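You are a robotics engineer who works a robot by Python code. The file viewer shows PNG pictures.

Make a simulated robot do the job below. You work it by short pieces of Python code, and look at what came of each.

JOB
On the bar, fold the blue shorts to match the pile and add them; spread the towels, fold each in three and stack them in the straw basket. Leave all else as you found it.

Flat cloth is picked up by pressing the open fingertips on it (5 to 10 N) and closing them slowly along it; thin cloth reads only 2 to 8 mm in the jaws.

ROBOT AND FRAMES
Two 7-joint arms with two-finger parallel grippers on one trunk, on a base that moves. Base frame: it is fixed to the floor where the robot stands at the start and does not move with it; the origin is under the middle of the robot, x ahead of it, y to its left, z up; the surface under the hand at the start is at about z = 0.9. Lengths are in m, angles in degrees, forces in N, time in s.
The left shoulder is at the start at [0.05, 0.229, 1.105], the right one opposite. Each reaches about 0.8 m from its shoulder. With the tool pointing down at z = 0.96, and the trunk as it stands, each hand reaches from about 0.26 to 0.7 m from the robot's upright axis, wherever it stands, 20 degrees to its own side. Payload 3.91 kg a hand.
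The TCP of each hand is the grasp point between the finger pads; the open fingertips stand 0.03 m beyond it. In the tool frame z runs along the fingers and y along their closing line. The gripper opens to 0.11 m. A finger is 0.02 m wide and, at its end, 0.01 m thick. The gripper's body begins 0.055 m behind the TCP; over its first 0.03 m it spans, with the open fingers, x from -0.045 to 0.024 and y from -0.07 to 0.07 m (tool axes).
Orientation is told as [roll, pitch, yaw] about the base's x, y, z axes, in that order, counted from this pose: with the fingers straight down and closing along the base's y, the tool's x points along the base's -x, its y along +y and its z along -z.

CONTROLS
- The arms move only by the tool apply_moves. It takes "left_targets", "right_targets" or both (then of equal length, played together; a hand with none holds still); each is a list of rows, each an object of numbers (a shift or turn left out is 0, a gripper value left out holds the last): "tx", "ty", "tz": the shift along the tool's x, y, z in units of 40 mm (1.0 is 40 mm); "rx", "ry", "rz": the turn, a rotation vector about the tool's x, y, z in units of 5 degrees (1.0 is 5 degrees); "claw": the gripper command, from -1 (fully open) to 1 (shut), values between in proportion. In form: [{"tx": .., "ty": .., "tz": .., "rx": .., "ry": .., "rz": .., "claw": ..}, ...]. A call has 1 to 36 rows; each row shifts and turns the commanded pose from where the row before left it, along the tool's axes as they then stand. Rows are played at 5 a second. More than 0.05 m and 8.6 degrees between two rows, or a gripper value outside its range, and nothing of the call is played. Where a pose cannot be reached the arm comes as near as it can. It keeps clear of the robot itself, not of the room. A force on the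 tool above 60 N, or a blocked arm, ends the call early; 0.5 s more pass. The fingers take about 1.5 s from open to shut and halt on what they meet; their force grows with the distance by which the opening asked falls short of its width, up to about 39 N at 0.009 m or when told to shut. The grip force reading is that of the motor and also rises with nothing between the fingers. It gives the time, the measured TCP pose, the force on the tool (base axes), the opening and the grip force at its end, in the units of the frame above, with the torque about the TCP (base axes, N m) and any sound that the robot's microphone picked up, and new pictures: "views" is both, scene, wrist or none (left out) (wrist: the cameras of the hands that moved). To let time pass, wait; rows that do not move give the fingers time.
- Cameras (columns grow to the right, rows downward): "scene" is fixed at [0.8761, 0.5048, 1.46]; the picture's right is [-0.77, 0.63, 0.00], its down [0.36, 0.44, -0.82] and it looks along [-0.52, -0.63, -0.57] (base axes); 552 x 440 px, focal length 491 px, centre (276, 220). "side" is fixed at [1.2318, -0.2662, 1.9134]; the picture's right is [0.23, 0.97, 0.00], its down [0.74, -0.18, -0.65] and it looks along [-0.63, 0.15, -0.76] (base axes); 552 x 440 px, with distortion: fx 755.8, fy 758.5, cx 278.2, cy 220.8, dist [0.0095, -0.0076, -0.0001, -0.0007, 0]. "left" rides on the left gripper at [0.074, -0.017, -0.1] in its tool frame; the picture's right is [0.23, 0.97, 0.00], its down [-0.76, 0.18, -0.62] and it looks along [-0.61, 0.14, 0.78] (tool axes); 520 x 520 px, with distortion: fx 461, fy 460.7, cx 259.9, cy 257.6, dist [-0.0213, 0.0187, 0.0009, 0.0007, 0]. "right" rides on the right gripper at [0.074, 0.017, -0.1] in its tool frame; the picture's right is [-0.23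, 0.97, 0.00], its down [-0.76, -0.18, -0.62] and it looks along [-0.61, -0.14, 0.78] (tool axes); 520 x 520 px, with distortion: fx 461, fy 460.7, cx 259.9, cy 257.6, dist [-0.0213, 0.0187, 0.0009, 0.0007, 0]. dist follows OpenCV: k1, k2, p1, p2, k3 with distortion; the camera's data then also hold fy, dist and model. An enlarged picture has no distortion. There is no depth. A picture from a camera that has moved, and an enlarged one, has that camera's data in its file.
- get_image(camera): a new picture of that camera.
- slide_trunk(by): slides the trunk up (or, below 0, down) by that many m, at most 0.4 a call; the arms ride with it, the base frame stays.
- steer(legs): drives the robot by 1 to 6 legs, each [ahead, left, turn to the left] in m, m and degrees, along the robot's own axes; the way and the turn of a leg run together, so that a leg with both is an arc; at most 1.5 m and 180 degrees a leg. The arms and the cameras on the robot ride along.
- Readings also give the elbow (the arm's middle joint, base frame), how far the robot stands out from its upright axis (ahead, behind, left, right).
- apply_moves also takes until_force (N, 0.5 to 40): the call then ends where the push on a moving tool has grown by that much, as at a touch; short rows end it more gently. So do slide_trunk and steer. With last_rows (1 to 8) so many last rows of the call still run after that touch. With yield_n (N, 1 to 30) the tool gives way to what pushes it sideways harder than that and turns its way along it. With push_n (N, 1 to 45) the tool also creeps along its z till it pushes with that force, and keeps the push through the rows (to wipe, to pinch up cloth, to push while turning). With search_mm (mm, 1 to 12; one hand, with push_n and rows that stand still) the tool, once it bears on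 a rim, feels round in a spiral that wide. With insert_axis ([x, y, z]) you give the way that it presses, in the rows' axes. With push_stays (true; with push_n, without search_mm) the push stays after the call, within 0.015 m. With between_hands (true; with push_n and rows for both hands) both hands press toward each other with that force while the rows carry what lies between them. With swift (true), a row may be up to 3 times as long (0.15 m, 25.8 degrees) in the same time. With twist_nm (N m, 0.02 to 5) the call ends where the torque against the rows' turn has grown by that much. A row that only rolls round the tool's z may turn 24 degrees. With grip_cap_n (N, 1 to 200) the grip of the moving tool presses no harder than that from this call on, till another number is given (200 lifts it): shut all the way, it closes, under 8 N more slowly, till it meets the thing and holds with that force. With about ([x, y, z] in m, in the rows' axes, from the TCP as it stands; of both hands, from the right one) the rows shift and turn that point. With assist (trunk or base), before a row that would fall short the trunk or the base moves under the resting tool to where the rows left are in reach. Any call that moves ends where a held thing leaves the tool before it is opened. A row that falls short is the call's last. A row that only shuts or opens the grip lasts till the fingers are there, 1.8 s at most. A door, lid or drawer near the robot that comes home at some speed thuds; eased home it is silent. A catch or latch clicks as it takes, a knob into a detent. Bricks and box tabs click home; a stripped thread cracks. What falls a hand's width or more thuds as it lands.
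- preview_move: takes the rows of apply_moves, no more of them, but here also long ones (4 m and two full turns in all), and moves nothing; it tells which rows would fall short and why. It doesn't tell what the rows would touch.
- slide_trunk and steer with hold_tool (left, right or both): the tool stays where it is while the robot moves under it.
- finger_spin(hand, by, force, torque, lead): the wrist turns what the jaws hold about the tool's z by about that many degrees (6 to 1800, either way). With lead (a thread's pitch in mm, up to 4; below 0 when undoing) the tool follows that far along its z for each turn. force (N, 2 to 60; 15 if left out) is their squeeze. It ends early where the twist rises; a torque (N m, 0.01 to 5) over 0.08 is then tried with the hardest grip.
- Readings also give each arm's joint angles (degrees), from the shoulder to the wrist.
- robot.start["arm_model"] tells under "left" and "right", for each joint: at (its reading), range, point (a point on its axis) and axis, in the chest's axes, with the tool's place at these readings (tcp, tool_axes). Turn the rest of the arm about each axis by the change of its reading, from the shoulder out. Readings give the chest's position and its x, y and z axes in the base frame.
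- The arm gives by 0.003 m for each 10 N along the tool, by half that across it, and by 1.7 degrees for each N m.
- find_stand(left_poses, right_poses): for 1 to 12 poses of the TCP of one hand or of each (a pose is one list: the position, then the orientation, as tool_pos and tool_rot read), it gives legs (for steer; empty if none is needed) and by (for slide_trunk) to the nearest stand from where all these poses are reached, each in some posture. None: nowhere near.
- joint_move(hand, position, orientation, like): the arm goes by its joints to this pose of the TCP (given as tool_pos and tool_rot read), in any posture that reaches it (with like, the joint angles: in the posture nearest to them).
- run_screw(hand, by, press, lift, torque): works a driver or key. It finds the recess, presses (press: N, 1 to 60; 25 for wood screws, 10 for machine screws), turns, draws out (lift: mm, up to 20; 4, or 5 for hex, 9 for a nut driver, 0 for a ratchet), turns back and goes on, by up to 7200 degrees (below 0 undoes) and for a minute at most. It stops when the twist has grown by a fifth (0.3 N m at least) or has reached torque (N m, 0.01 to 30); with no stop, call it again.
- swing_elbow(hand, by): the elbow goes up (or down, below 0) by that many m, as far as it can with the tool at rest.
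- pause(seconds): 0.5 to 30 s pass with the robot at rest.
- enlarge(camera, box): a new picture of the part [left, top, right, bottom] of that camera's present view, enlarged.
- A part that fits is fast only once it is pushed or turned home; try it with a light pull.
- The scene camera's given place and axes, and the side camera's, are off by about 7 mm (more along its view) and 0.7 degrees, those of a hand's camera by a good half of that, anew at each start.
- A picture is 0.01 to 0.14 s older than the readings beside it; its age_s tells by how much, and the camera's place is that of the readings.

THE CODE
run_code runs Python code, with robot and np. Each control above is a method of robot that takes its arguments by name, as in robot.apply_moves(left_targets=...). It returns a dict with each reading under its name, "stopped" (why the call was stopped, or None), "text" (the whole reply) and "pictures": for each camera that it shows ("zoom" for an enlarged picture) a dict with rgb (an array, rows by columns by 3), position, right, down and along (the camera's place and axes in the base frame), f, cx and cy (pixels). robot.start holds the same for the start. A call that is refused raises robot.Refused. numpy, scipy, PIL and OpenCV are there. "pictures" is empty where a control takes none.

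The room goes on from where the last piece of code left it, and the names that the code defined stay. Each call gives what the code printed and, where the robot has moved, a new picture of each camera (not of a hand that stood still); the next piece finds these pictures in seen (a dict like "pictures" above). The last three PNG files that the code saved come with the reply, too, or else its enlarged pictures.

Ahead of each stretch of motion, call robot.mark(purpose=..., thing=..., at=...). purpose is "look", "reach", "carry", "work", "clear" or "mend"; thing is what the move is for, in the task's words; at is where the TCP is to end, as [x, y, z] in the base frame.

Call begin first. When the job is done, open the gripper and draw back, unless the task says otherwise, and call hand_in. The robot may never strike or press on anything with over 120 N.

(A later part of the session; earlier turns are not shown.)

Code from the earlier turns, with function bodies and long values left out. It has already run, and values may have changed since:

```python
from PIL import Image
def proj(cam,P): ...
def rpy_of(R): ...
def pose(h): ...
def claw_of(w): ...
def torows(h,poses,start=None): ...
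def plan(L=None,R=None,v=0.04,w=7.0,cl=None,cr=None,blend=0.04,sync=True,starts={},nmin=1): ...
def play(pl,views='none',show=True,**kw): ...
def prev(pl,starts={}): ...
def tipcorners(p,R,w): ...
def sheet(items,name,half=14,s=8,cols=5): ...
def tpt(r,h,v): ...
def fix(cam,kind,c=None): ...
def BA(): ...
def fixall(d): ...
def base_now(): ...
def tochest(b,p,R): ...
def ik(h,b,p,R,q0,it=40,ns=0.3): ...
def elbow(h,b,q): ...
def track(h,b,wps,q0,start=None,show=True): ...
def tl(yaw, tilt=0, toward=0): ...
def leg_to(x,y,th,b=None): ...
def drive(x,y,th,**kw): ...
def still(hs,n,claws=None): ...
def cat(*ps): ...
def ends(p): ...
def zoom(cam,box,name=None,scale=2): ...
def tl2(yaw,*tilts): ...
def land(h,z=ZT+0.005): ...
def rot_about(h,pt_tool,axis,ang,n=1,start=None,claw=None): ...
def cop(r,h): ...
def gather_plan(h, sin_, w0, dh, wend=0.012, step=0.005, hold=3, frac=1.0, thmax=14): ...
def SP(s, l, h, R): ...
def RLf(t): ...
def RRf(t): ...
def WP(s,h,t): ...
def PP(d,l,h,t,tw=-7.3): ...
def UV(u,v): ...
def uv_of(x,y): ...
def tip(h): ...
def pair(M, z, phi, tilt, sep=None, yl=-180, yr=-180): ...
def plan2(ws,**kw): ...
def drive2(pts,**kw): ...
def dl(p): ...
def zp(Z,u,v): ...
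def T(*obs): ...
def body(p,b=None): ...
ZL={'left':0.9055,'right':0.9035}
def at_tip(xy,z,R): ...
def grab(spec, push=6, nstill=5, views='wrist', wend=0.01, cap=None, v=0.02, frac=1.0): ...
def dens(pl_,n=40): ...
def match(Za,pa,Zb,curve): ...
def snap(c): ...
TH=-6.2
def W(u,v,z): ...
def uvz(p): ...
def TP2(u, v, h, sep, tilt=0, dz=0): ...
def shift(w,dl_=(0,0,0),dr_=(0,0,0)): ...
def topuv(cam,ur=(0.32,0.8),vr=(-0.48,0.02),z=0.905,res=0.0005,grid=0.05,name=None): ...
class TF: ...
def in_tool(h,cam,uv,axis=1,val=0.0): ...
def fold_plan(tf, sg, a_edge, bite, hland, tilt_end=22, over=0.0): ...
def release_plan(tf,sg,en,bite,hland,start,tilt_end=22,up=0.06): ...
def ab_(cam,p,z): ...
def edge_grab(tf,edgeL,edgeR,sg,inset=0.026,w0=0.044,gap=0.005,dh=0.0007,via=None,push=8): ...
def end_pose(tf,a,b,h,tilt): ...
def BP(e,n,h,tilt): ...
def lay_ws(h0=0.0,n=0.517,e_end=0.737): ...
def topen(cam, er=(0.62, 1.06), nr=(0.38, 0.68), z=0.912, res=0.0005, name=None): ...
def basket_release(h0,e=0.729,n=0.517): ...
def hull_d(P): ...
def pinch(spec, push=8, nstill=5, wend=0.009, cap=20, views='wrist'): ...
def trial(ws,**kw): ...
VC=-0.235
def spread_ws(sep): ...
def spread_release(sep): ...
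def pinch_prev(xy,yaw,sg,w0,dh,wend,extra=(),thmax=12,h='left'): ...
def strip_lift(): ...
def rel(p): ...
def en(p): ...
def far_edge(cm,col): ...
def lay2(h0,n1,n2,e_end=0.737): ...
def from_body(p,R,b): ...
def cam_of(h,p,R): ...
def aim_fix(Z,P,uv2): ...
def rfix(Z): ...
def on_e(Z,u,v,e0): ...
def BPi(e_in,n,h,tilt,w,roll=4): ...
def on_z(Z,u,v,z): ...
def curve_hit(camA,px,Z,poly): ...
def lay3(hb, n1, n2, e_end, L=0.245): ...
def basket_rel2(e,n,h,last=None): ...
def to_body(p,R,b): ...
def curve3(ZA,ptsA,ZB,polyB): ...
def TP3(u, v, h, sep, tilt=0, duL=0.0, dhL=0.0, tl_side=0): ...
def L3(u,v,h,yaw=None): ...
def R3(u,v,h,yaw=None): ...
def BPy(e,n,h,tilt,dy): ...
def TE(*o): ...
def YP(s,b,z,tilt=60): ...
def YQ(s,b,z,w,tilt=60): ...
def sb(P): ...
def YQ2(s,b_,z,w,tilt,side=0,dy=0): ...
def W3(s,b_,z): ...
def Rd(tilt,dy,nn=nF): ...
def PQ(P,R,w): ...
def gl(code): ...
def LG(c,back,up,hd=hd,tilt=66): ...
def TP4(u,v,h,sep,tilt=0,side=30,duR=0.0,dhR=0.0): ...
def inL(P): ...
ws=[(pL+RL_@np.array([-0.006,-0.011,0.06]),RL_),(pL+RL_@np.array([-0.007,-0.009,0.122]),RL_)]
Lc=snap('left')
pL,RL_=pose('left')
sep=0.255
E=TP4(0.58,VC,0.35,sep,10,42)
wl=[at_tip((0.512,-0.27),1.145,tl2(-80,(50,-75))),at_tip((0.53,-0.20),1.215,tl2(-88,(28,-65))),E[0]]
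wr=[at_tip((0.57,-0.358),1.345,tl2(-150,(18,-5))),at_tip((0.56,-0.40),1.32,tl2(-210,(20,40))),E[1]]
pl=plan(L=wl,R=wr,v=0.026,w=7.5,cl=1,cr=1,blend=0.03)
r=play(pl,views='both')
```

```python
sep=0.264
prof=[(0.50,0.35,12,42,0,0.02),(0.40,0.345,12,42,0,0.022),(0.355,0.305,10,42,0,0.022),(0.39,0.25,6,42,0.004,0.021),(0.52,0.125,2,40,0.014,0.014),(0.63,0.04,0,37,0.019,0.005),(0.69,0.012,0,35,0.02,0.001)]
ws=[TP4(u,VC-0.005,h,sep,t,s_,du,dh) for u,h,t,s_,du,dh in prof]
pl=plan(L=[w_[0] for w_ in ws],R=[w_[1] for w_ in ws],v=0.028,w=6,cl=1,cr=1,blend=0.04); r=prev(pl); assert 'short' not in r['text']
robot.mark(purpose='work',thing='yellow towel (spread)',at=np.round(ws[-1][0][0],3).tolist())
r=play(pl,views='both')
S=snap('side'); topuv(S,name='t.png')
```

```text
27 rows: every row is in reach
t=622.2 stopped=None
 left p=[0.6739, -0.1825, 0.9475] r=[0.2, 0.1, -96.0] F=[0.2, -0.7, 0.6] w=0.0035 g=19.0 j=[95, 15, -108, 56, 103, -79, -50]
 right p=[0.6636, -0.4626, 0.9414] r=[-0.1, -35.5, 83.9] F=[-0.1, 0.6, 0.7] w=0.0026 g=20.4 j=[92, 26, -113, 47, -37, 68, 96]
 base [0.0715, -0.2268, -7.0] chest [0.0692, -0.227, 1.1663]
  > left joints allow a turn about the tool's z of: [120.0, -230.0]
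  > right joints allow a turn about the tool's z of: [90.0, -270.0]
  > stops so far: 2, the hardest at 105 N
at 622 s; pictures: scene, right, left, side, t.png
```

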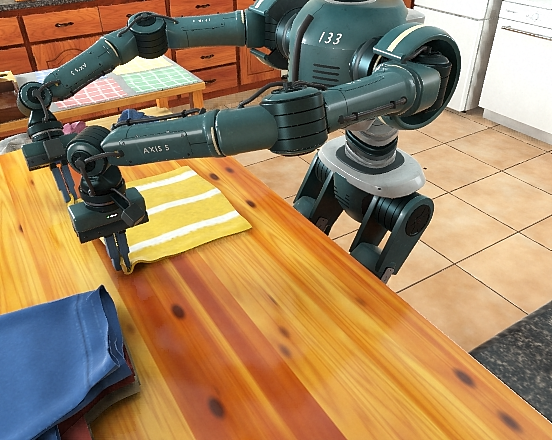

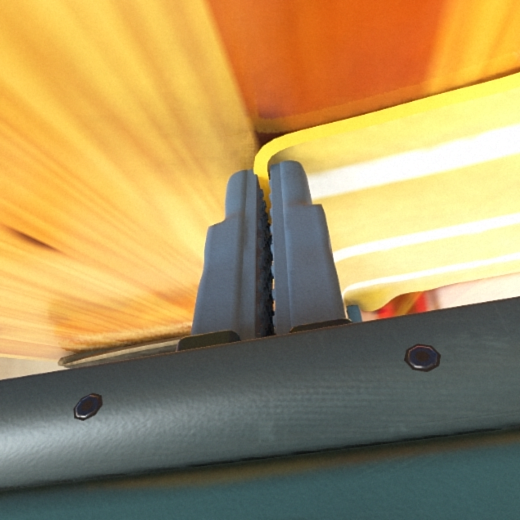

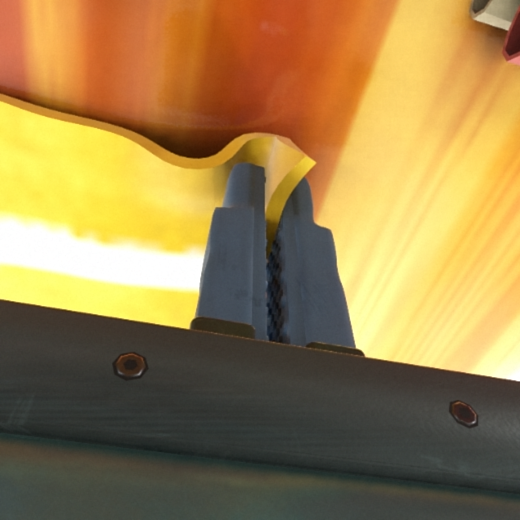

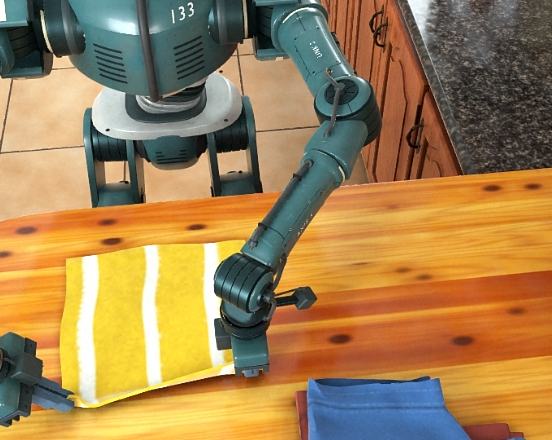

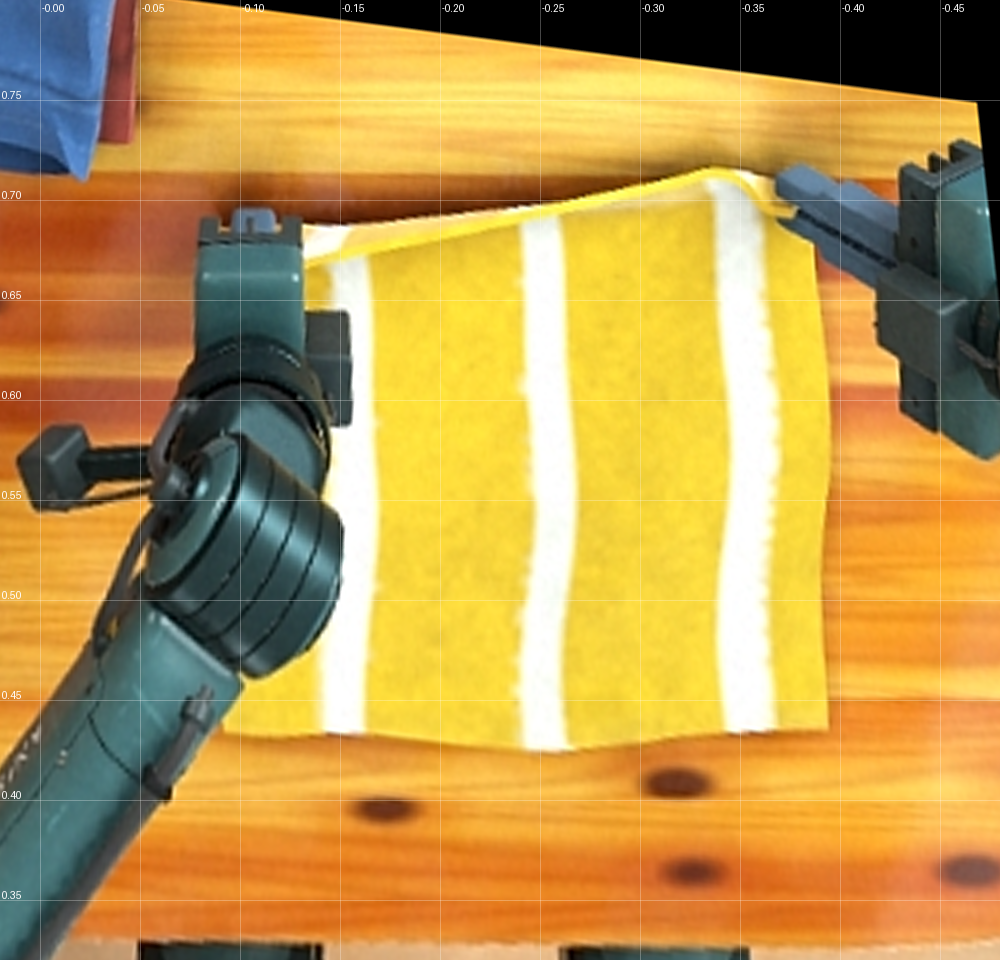

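```python
vc=VC-0.005
p1=plan2([TP4(0.698,vc,0.012,sep,0,35,0.018,0.001)],cl=claw_of(0.028),cr=claw_of(0.028),nmin=3)
p2=plan2([TP4(0.745,vc,0.010,sep,4,33,0.006,0.003),TP4(0.755,vc,0.05,sep,6,28,0.0,0.003)],v=0.016,blend=0.01,starts=ends(p1))
def RY(u,v,h,yaw,*t): return at_tip(W(u,v,0),ZL['right']+h,tl2(yaw,*t))
wl=[TP2(0.68,vc,0.085,0.255,3)[0],TP2(0.56,vc,0.085,0.25,0)[0],TP2(0.445,-0.243,0.08,0.25,0)[0]]
wr=[RY(0.67,-0.372,0.09,TH-215,(15,60)),RY(0.555,-0.37,0.088,TH-152,(6,60)),TP2(0.445,-0.243,0.08,0.25,0)[1]]
p3=plan(L=wl,R=wr,v=0.04,w=8.2,blend=0.03,cl=claw_of(0.044),cr=claw_of(0.044),starts=ends(p2))
pl=cat(cat(p1,p2),p3); r=prev(pl); assert 'short' not in r['text']
print(max(np.linalg.norm([r_['rx'],r_['ry'],r_['rz']])*5 for r_ in torows('right',pl['right'])))
robot.mark(purpose='clear',thing='yellow towel (spread)',at=np.round(wl[-1][0],3).tolist())
r=play(pl,views='both')
S=snap('side'); topuv(S,name='t.png')
```

```text
34 rows: every row is in reach
7.907270487816892
t=629.5 stopped=None
 left p=[0.4315, -0.1641, 1.0157] r=[0.1, 0.0, -96.4] F=[0.3, -0.5, 0.3] w=0.0445 g=0.0 j=[113, 36, -107, 123, 104, -78, -7]
 right p=[0.4029, -0.4134, 1.0126] r=[0.0, -0.5, -96.2] F=[0.4, 0.4, 0.2] w=0.0438 g=0.0 j=[119, 42, -115, 125, -75, 75, -14]
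 base [0.0715, -0.2269, -7.0] chest [0.0696, -0.227, 1.1673]
  > left joints allow a turn about the tool's z of: [160.0, -200.0]
  > right joints allow a turn about the tool's z of: [200.0, -160.0]
  > stops so far: 2, the hardest at 105 N
at 629 s; pictures: scene, right, left, side, t.png
```

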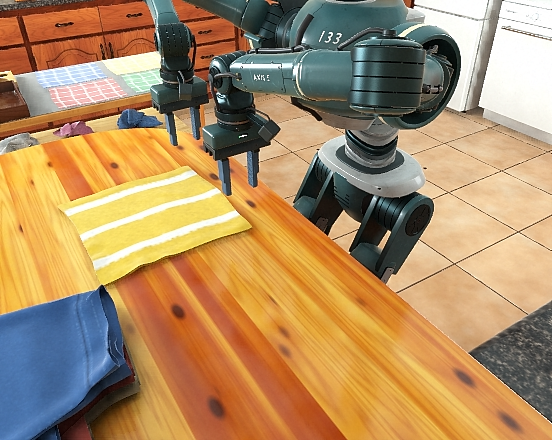

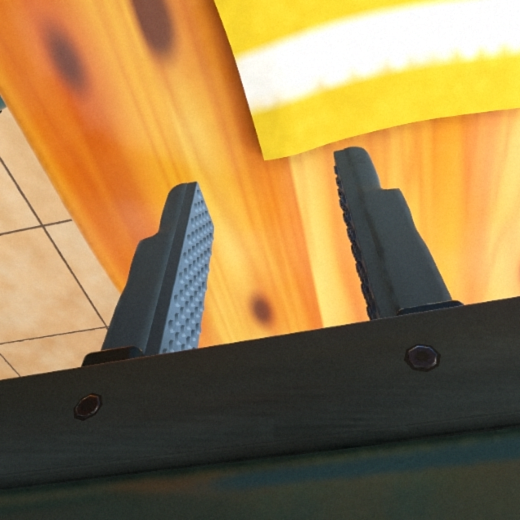

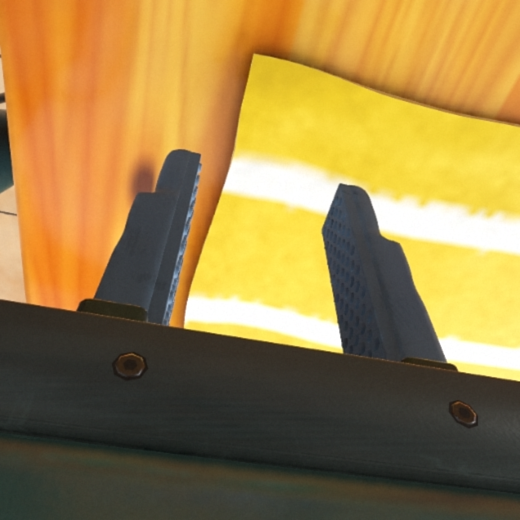

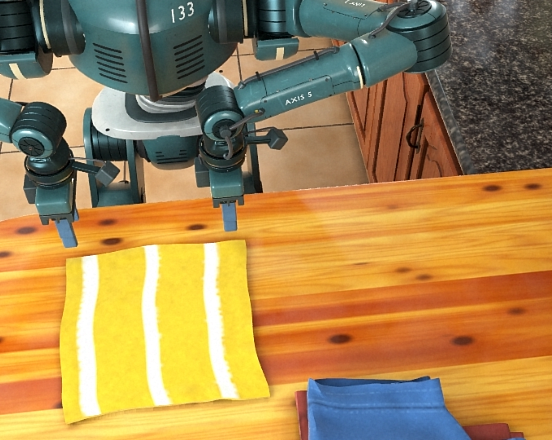

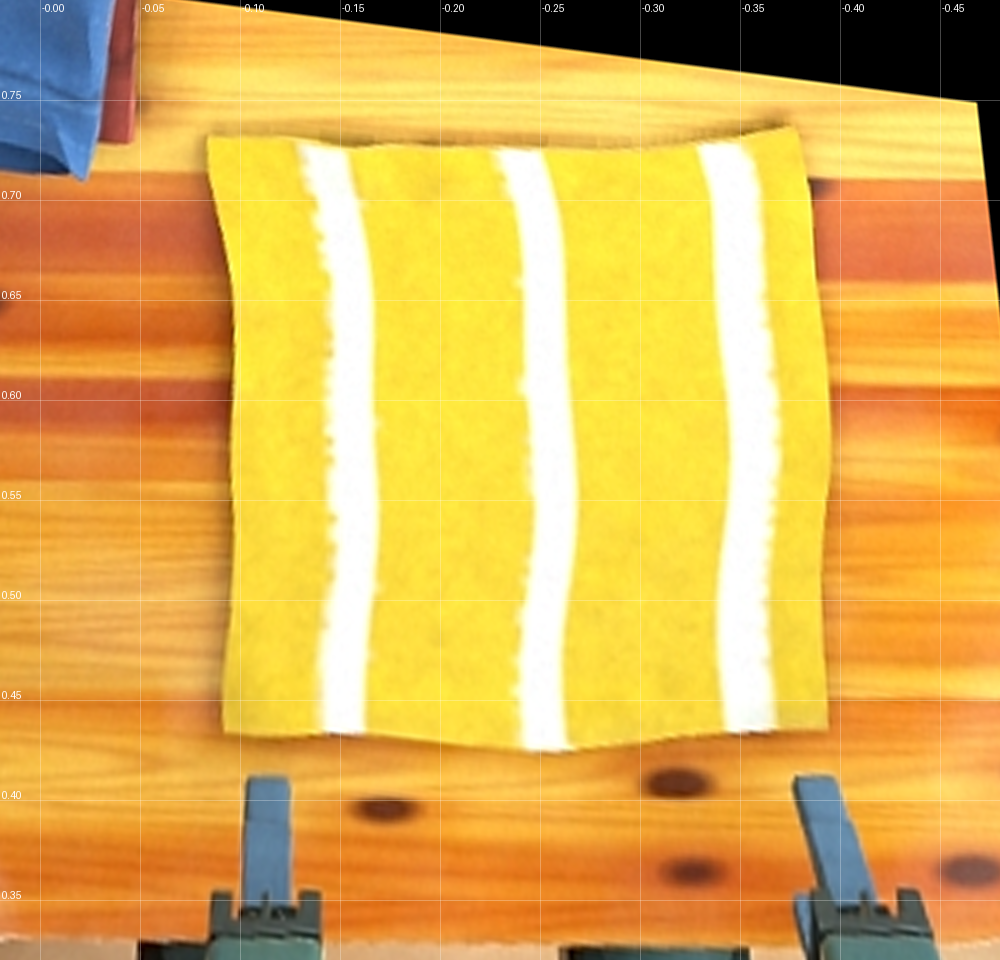

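```python
tf=TF((0.435,-0.394),(0.434,-0.0915),(0.731,-0.0835),(0.736,-0.378)); print(tf.th,vars(tf))
Lc=snap('left'); Rc=snap('right')
print('L corner',ab_(Lc,(253,54),0.905),'edge',ab_(Lc,(240,110),0.905),ab_(Lc,(233,150),0.905))
print('R corner',ab_(Rc,(265,160),0.905),'edge',ab_(Rc,(248,105),0.905),ab_(Rc,(238,68),0.905))
for nm,uv in(('NR',(0.435,-0.394)),('NL',(0.434,-0.0915)),('FL',(0.731,-0.0835)),('FR',(0.736,-0.378))): print(nm,np.round(tf.ab(W(*uv,0.905)),4))
```

```text
-4.7619142925963365 {'c': {'NR': array([ 0.38990392, -0.4386752 ,  0.        ]), 'NL': array([ 0.42157958, -0.13783653,  0.        ]), 'FL': array([ 0.71770641, -0.16195913,  0.        ]), 'FR': array([ 0.69087135, -0.45527659,  0.        ])}, 'th': np.float64(-4.7619142925963365), 'ea': array([ 0.99654826, -0.08301544,  0.        ]), 'eb': array([0.08301544, 0.99654826, 0.        ]), 'O': array([ 0.55501532, -0.29843686,  0.        ])}
L corner [-0.1434  0.1445] edge [-0.1445  0.1187] [-0.1444  0.0979]
R corner [-0.1509 -0.1537] edge [-0.1516 -0.1246] [-0.1514 -0.1075]
NR [-0.1529 -0.1535]
NL [-0.1463  0.149 ]
FL [0.1508 0.1495]
FR [ 0.1484 -0.145 ]
at 629 s; pictures: none, as the robot has not moved
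```

```python
eL=(-0.145,0.1465); eR=(-0.1518,-0.1537)
robot.mark(purpose='reach',thing='yellow towel, near hem',at=np.round([*tf.xy(eL[0]+0.017,eL[1]-0.026)[:2],0.935],3).tolist())
r=edge_grab(tf,eL,eR,1)
```

```text
t=635.5 stopped=None
 left p=[0.454, -0.1687, 0.9368] r=[2.8, -0.2, -94.7] F=[-1.7, -0.7, 7.6] w=0.0054 g=19.3 j=[105, 33, -114, 119, 90, -70, -4]
 right p=[0.4266, -0.4153, 0.9357] r=[2.7, -0.1, -94.5] F=[1.3, 0.6, 6.7] w=0.0051 g=20.2 j=[109, 39, -120, 122, -89, 67, -14]
 base [0.0715, -0.2269, -7.0] chest [0.0687, -0.2267, 1.1662]
  > left joints allow a turn about the tool's z of: [160.0, -170.0]
  > right joints allow a turn about the tool's z of: [180.0, -150.0]
  > stops so far: 2, the hardest at 105 N
at 636 s; pictures: scene, right, left, side
```

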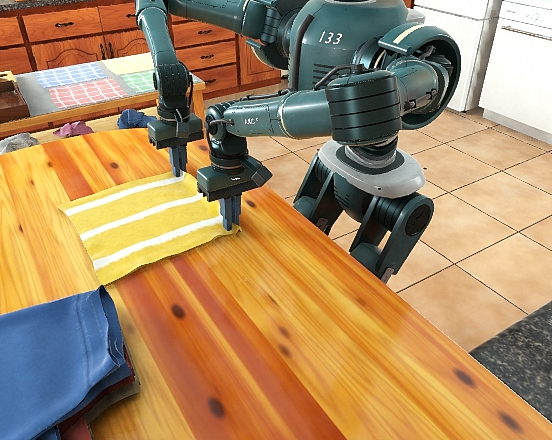

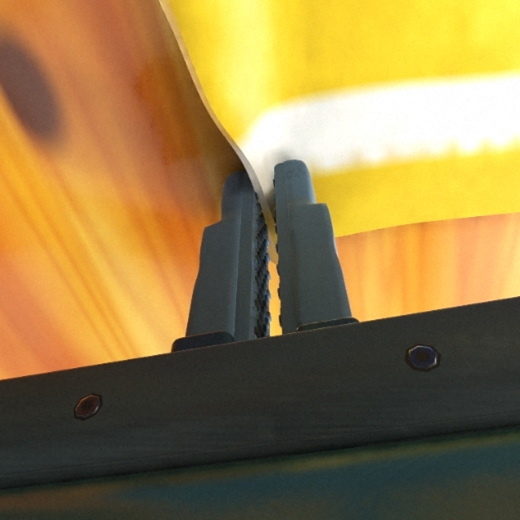

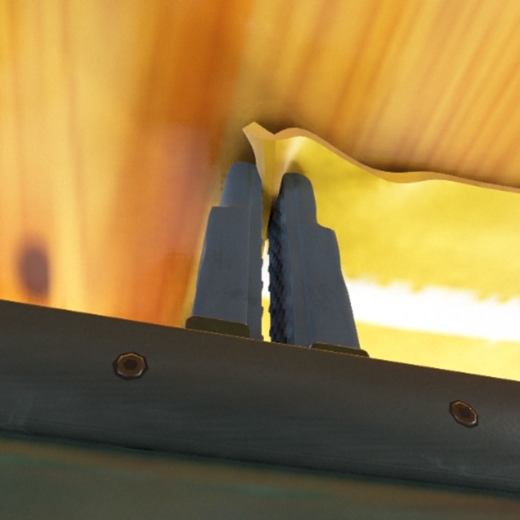

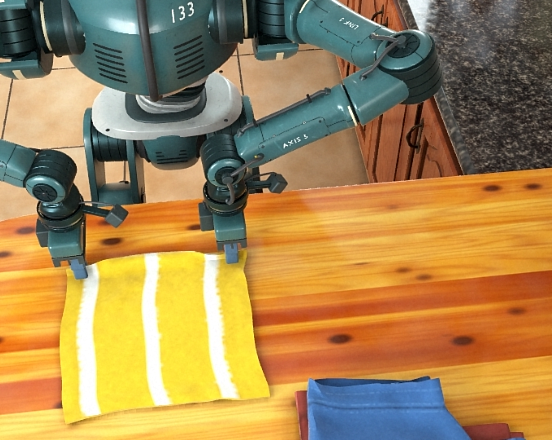

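```python
Za=zoom('side',(55,240,115,295),'za.png'); Zb=zoom('side',(205,228,265,283),'zb.png')
for h,Zz in(('right',Za),('left',Zb)):
    p,R=pose(h)
    print(h,[ (bt,np.round(2*proj(Zz,p+R@np.array([0.012,0,0.03-bt]))[0]),np.round(2*proj(Zz,p+R@np.array([-0.012,0,0.03-bt]))[0])) for bt in(0,0.02,0.03,0.04)])
```

```text
right [(0, array([606., 513.]), array([369., 543.])), (0.02, array([568., 388.]), array([327., 418.])), (0.03, array([548., 325.]), array([306., 354.])), (0.04, array([529., 260.]), array([285., 290.]))]
left [(0, array([594., 457.]), array([365., 485.])), (0.02, array([584., 331.]), array([352., 359.])), (0.03, array([580., 267.]), array([346., 295.])), (0.04, array([575., 202.]), array([340., 230.]))]
at 636 s; pictures: za.png, zb.png
```

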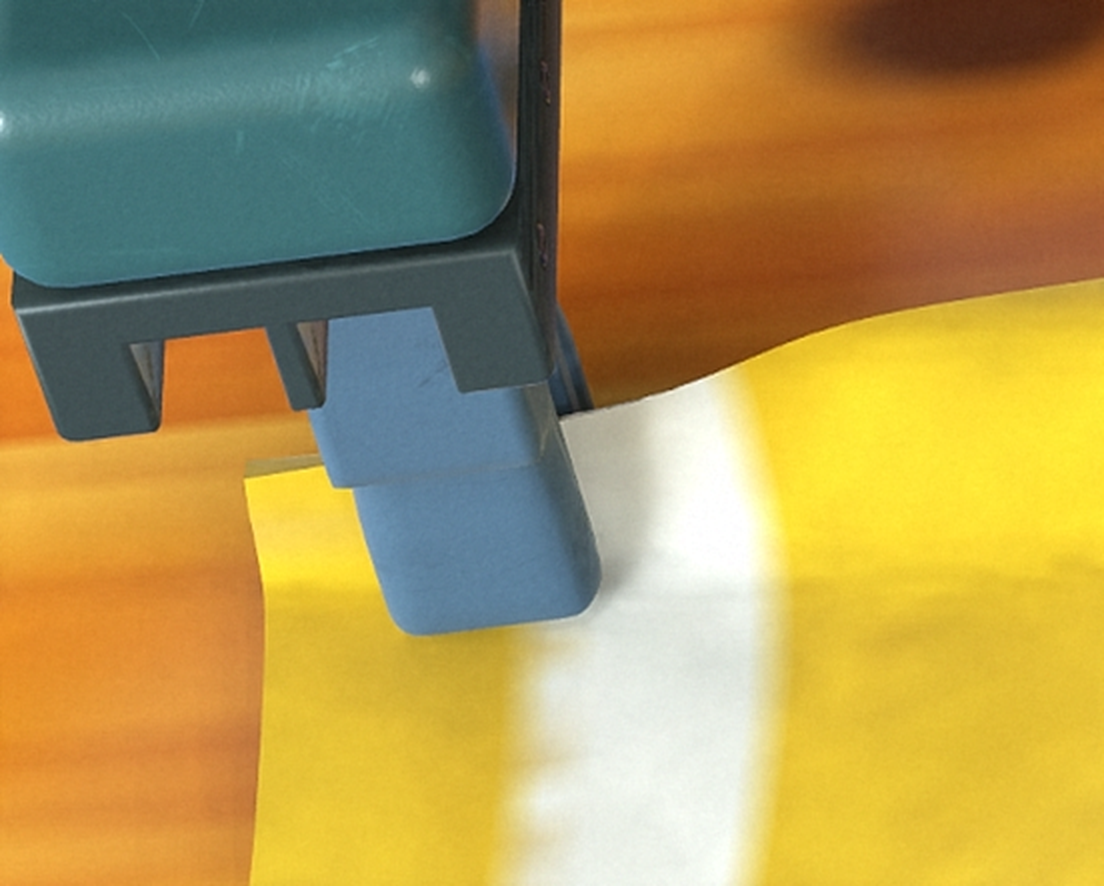

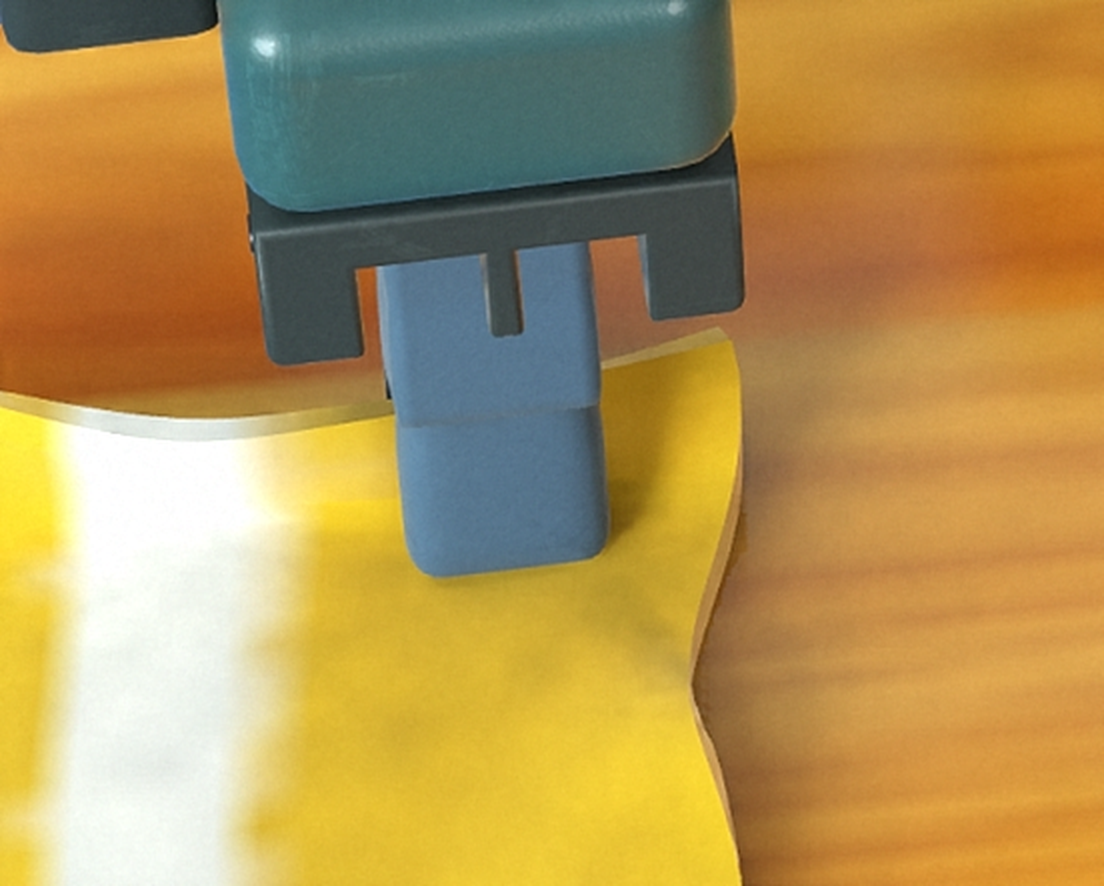

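```python
bite={'left':0.025,'right':0.025}
pf,enn=fold_plan(tf,1,0.040,bite,0.014)
pr=release_plan(tf,1,enn,bite,0.014,ends(pf),up=0.05)
up_={h:[tf.hand(h,0.125,enn[h][1],0.07,0)] for h in enn}
pu=plan(L=up_['left'],R=up_['right'],v=0.025,cl=claw_of(0.044),cr=claw_of(0.044),starts=ends(pr))
r=prev(cat(cat(pf,pr),pu)); assert 'short' not in r['text']
robot.mark(purpose='work',thing='yellow towel, first fold',at=np.round(pf['left'][-1][0],3).tolist())
r=play(pf,show=False); assert not r['stopped'],r['text']
robot.mark(purpose='clear',thing='yellow towel, first fold',at=np.round(up_['left'][0][0],3).tolist())
r=play(cat(pr,pu),views='both')
S=snap('side'); topuv(S,z=0.909,name='t.png')
```

```text
24 rows: every row is in reach
t=641.1 stopped=None
 left p=[0.6895, -0.1882, 1.0053] r=[0.0, 0.0, -94.8] F=[0.4, -0.3, 0.3] w=0.0445 g=0.1 j=[100, 11, -107, 48, 107, -86, -53]
 right p=[0.6694, -0.4357, 1.0035] r=[-0.2, 0.0, -94.8] F=[0.2, 0.4, 0.0] w=0.0438 g=0.0 j=[100, 11, -111, 45, -69, 85, -62]
 base [0.0715, -0.2268, -7.0] chest [0.0694, -0.2269, 1.1667]
  > left joints allow a turn about the tool's z of: [120.0, -230.0]
  > right joints allow a turn about the tool's z of: [240.0, -110.0]
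  > stops so far: 2, the hardest at 105 N
at 641 s; pictures: scene, right, left, side, t.png
```

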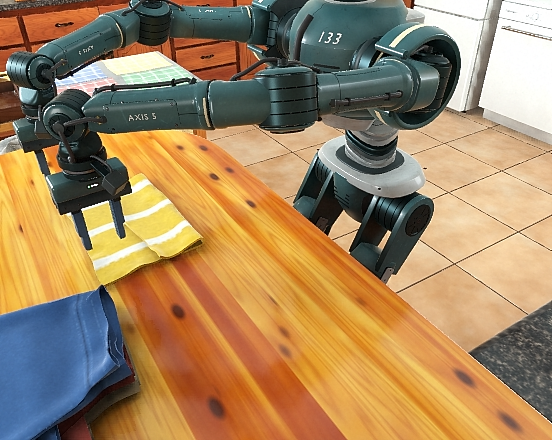

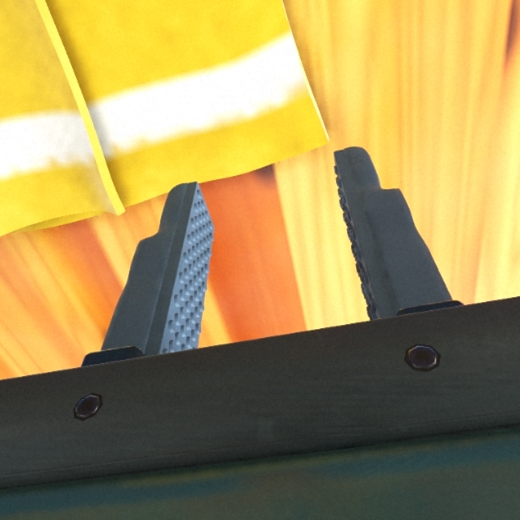

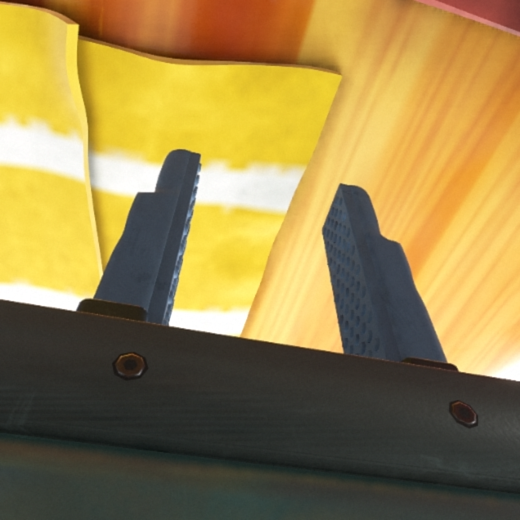

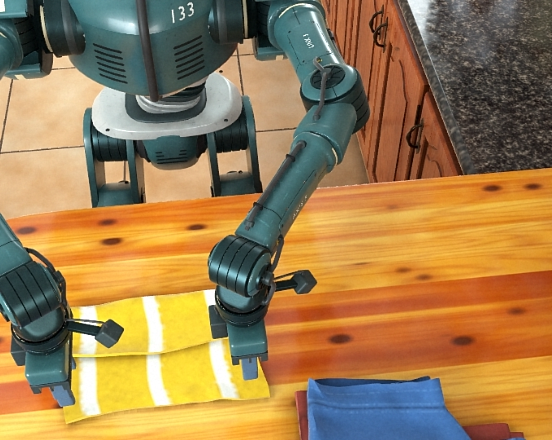

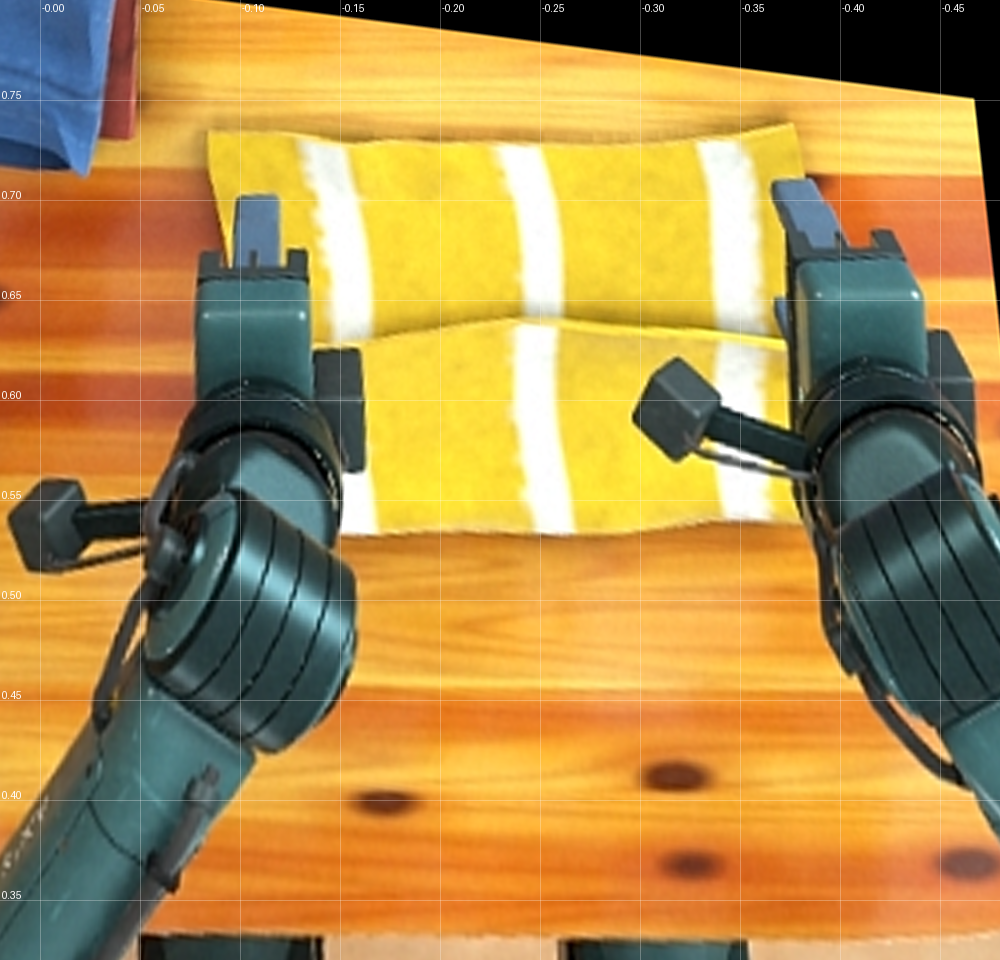

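```python
Lc=snap('left'); Rc=snap('right')
print('L corner',ab_(Lc,(341,75),0.905),'edge',ab_(Lc,(322,125),0.905),ab_(Lc,(308,160),0.905),'inner hem',ab_(Lc,(76,25),0.912),ab_(Lc,(85,140),0.912))
print('R corner',ab_(Rc,(329,143),0.905),'edge',ab_(Rc,(312,95),0.905),ab_(Rc,(298,55),0.905),'inner hem',ab_(Rc,(120,212),0.912),ab_(Rc,(85,110),0.912))
for uv in((0.533,-0.15),(0.534,-0.25),(0.54,-0.35),(0.64,-0.24)): print(uv,np.round(tf.ab(W(*uv,0.909)),4))
```

```text
L corner [0.1531 0.1445] edge [0.152  0.1213] [0.1509 0.103 ] inner hem [0.0448 0.1409] [0.0483 0.0929]
R corner [ 0.1491 -0.1466] edge [ 0.145  -0.1227] [ 0.1421 -0.105 ] inner hem [ 0.0418 -0.156 ] [ 0.0485 -0.1041]
(0.533, -0.15) [-0.0488  0.088 ]
(0.534, -0.25) [-0.0503 -0.012 ]
(0.54, -0.35) [-0.0468 -0.1121]
(0.64, -0.24) [ 0.0559 -0.0047]
at 641 s; pictures: none, as the robot has not moved
```

```python
eL=(0.152,0.1465); eR=(0.146,-0.1466)
robot.mark(purpose='reach',thing='yellow towel, far hem',at=np.round([*tf.xy(eL[0]-0.017,eL[1]-0.026)[:2],0.935],3).tolist())
r=edge_grab(tf,eL,eR,-1)
```

```text
t=646.9 stopped=None
 left p=[0.6838, -0.1886, 0.9379] r=[-1.7, -0.2, -94.9] F=[2.3, -1.2, 8.4] w=0.0054 g=20.6 j=[94, 10, -109, 47, 106, -81, -53]
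 right p=[0.657, -0.4274, 0.9369] r=[-2.2, -0.1, -94.8] F=[1.6, 0.7, 6.6] w=0.0064 g=21.5 j=[95, 11, -112, 47, -71, 80, -60]
 base [0.0715, -0.2269, -7.0] chest [0.0684, -0.2266, 1.1643]
  > left joints allow a turn about the tool's z of: [120.0, -230.0]
  > right joints allow a turn about the tool's z of: [240.0, -110.0]
  > stops so far: 2, the hardest at 105 N
at 647 s; pictures: scene, right, left, side
```

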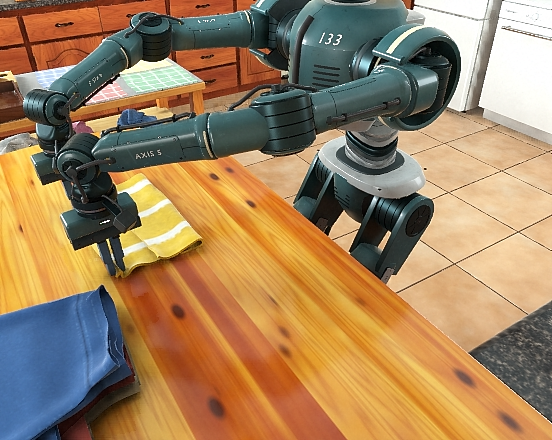

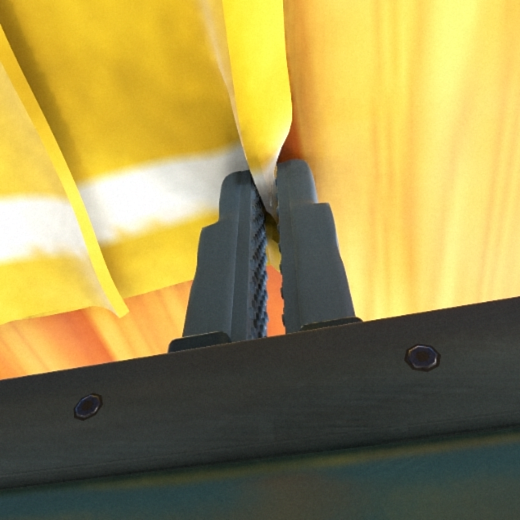

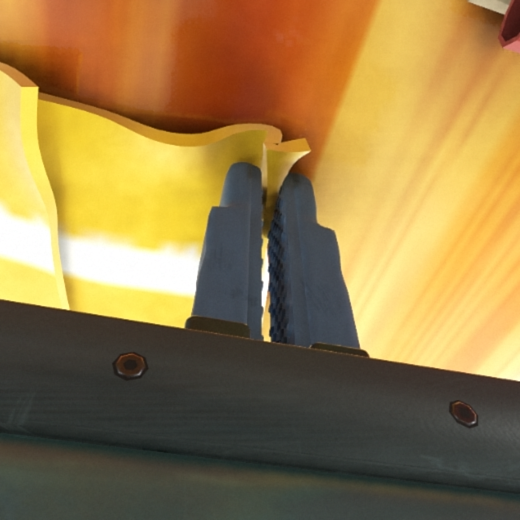

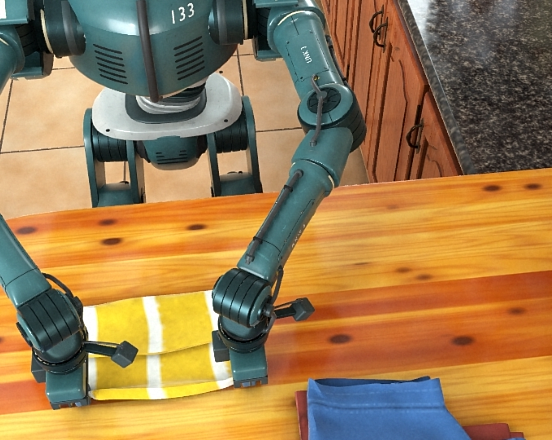

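```python
Za=zoom('right',(190,60,350,300),'za.png'); Zb=zoom('left',(200,100,340,260),'zb.png'); Zc=zoom('side',(60,360,270,420),'zc.png')
for h in('left','right'): print(h,np.round(tf.ab(tip(h)),4))
```

```text
left [0.1183 0.12  ]
right [ 0.1112 -0.1201]
at 647 s; pictures: za.png, zb.png, zc.png
```

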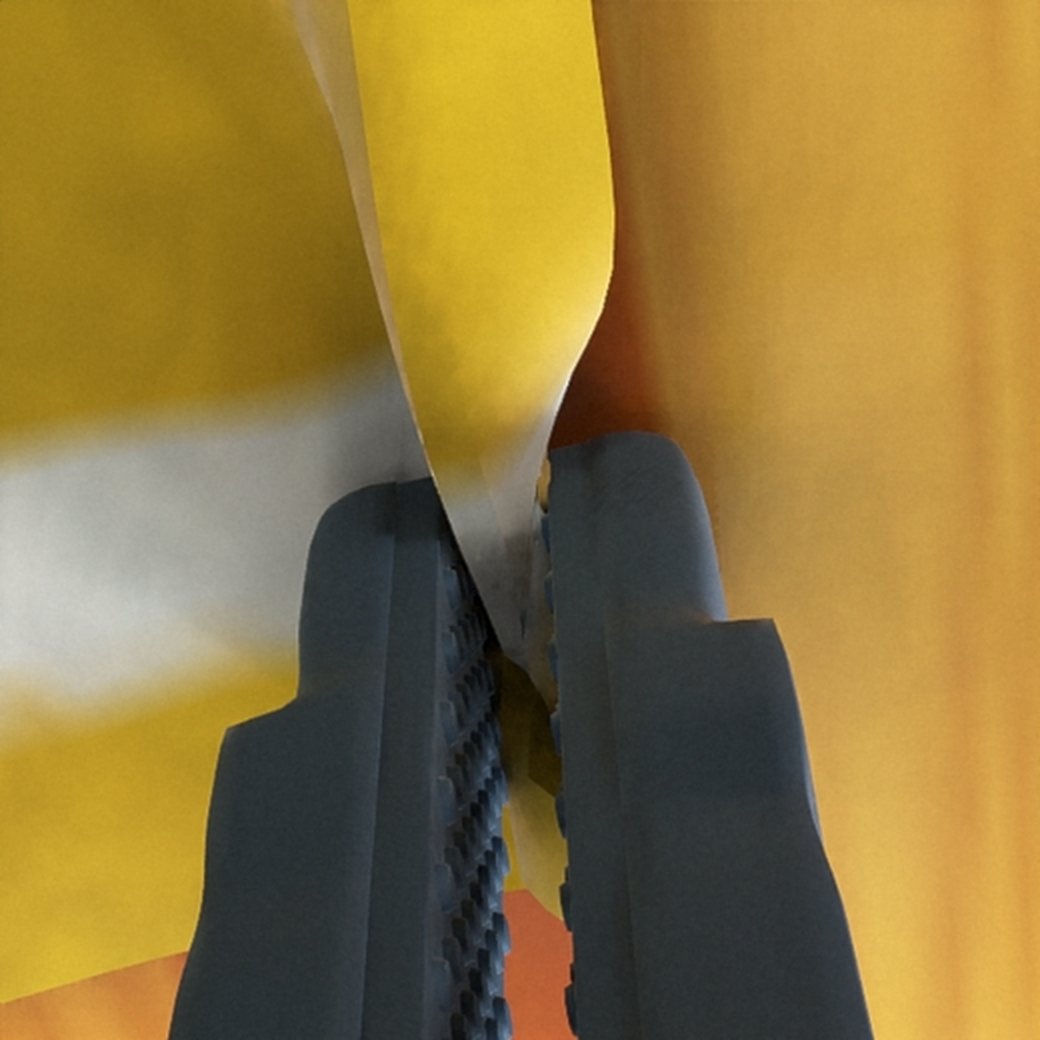

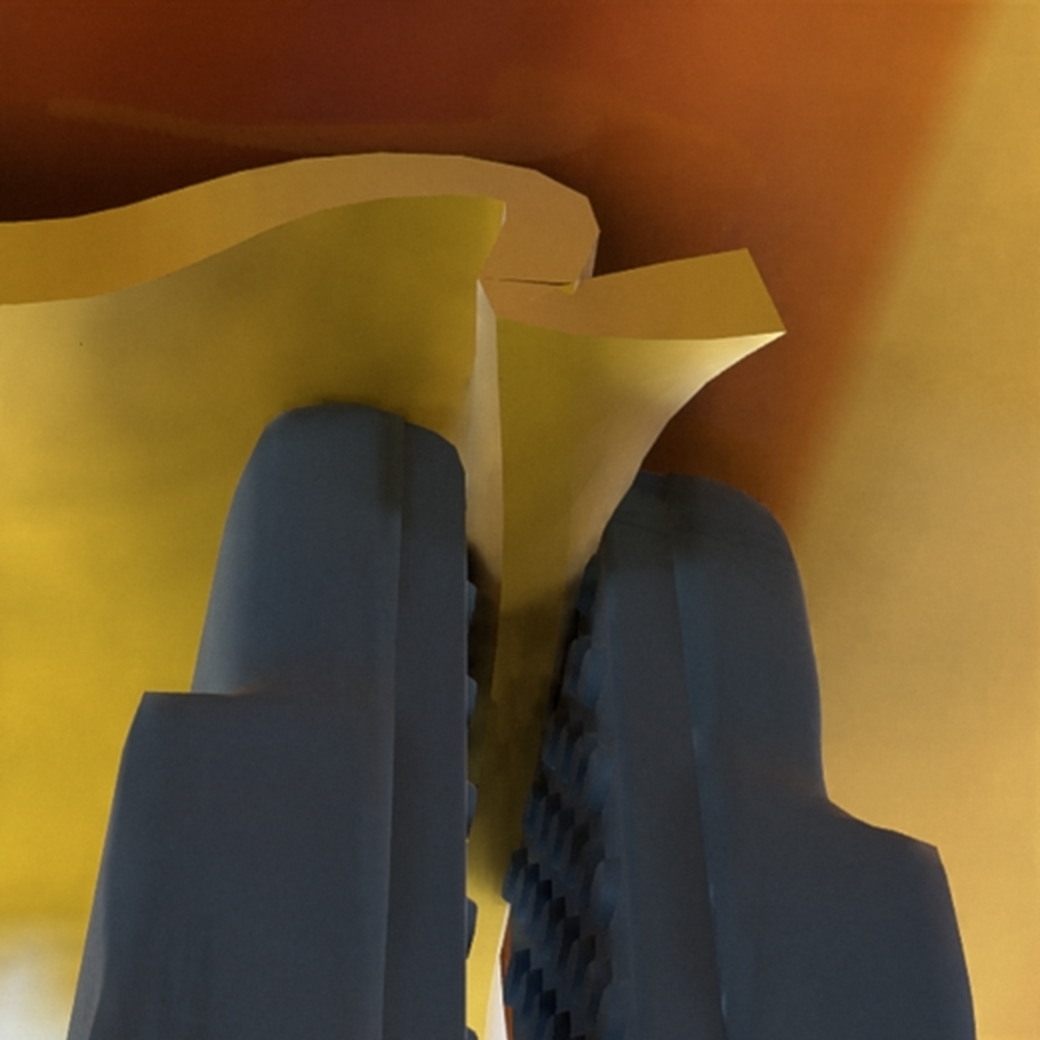

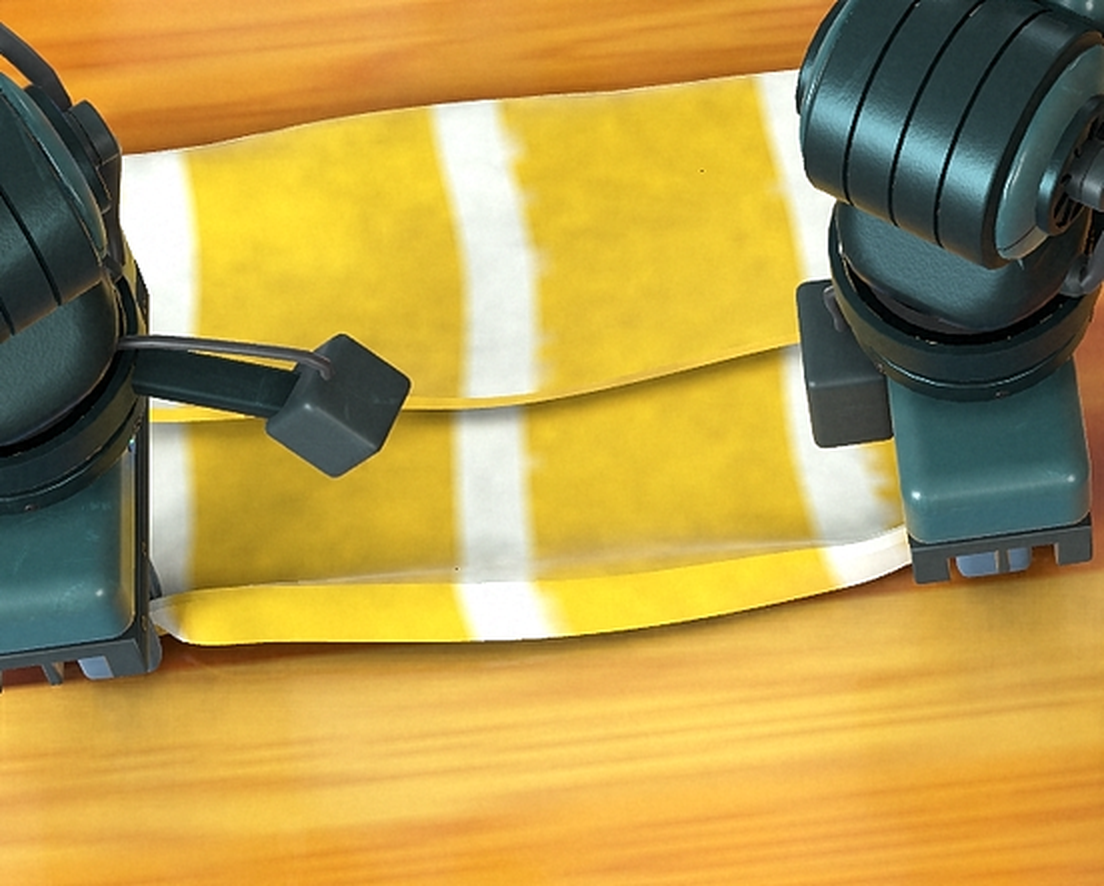

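```python
bite={'left':0.031,'right':0.031}
pf,enn=fold_plan(tf,-1,-0.043,bite,0.020)
pr=release_plan(tf,-1,enn,bite,0.021,ends(pf),up=0.08)
r=prev(cat(pf,pr)); assert 'short' not in r['text']
robot.mark(purpose='work',thing='yellow towel, second fold',at=np.round(pf['left'][-1][0],3).tolist())
r=play(pf,show=False); assert not r['stopped'],r['text']
robot.mark(purpose='clear',thing='yellow towel, second fold',at=np.round(pr['left'][-1][0],3).tolist())
r=play(pr,views='both')
S=snap('side'); topuv(S,ur=(0.44,0.70),vr=(-0.43,-0.04),z=0.915,name='t.png')
Zc=zoom('scene',(90,170,230,280),'zc.png')
```

```text
21 rows: every row is in reach
t=652.0 stopped=None
 left p=[0.4994, -0.1726, 1.0158] r=[0.6, 0.1, -94.9] F=[0.2, -0.5, 0.1] w=0.0218 g=0.1 j=[112, 32, -109, 108, 105, -78, -17]
 right p=[0.4796, -0.4124, 1.0129] r=[0.4, -0.1, -94.7] F=[0.3, 0.3, -0.1] w=0.0221 g=0.2 j=[115, 35, -114, 108, -73, 76, -26]
 base [0.0715, -0.2268, -7.0] chest [0.0693, -0.2269, 1.1663]
  > left joints allow a turn about the tool's z of: [150.0, -210.0]
  > right joints allow a turn about the tool's z of: [210.0, -140.0]
  > stops so far: 2, the hardest at 105 N
at 652 s; pictures: scene, right, left, side, t.png, zc.png
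```

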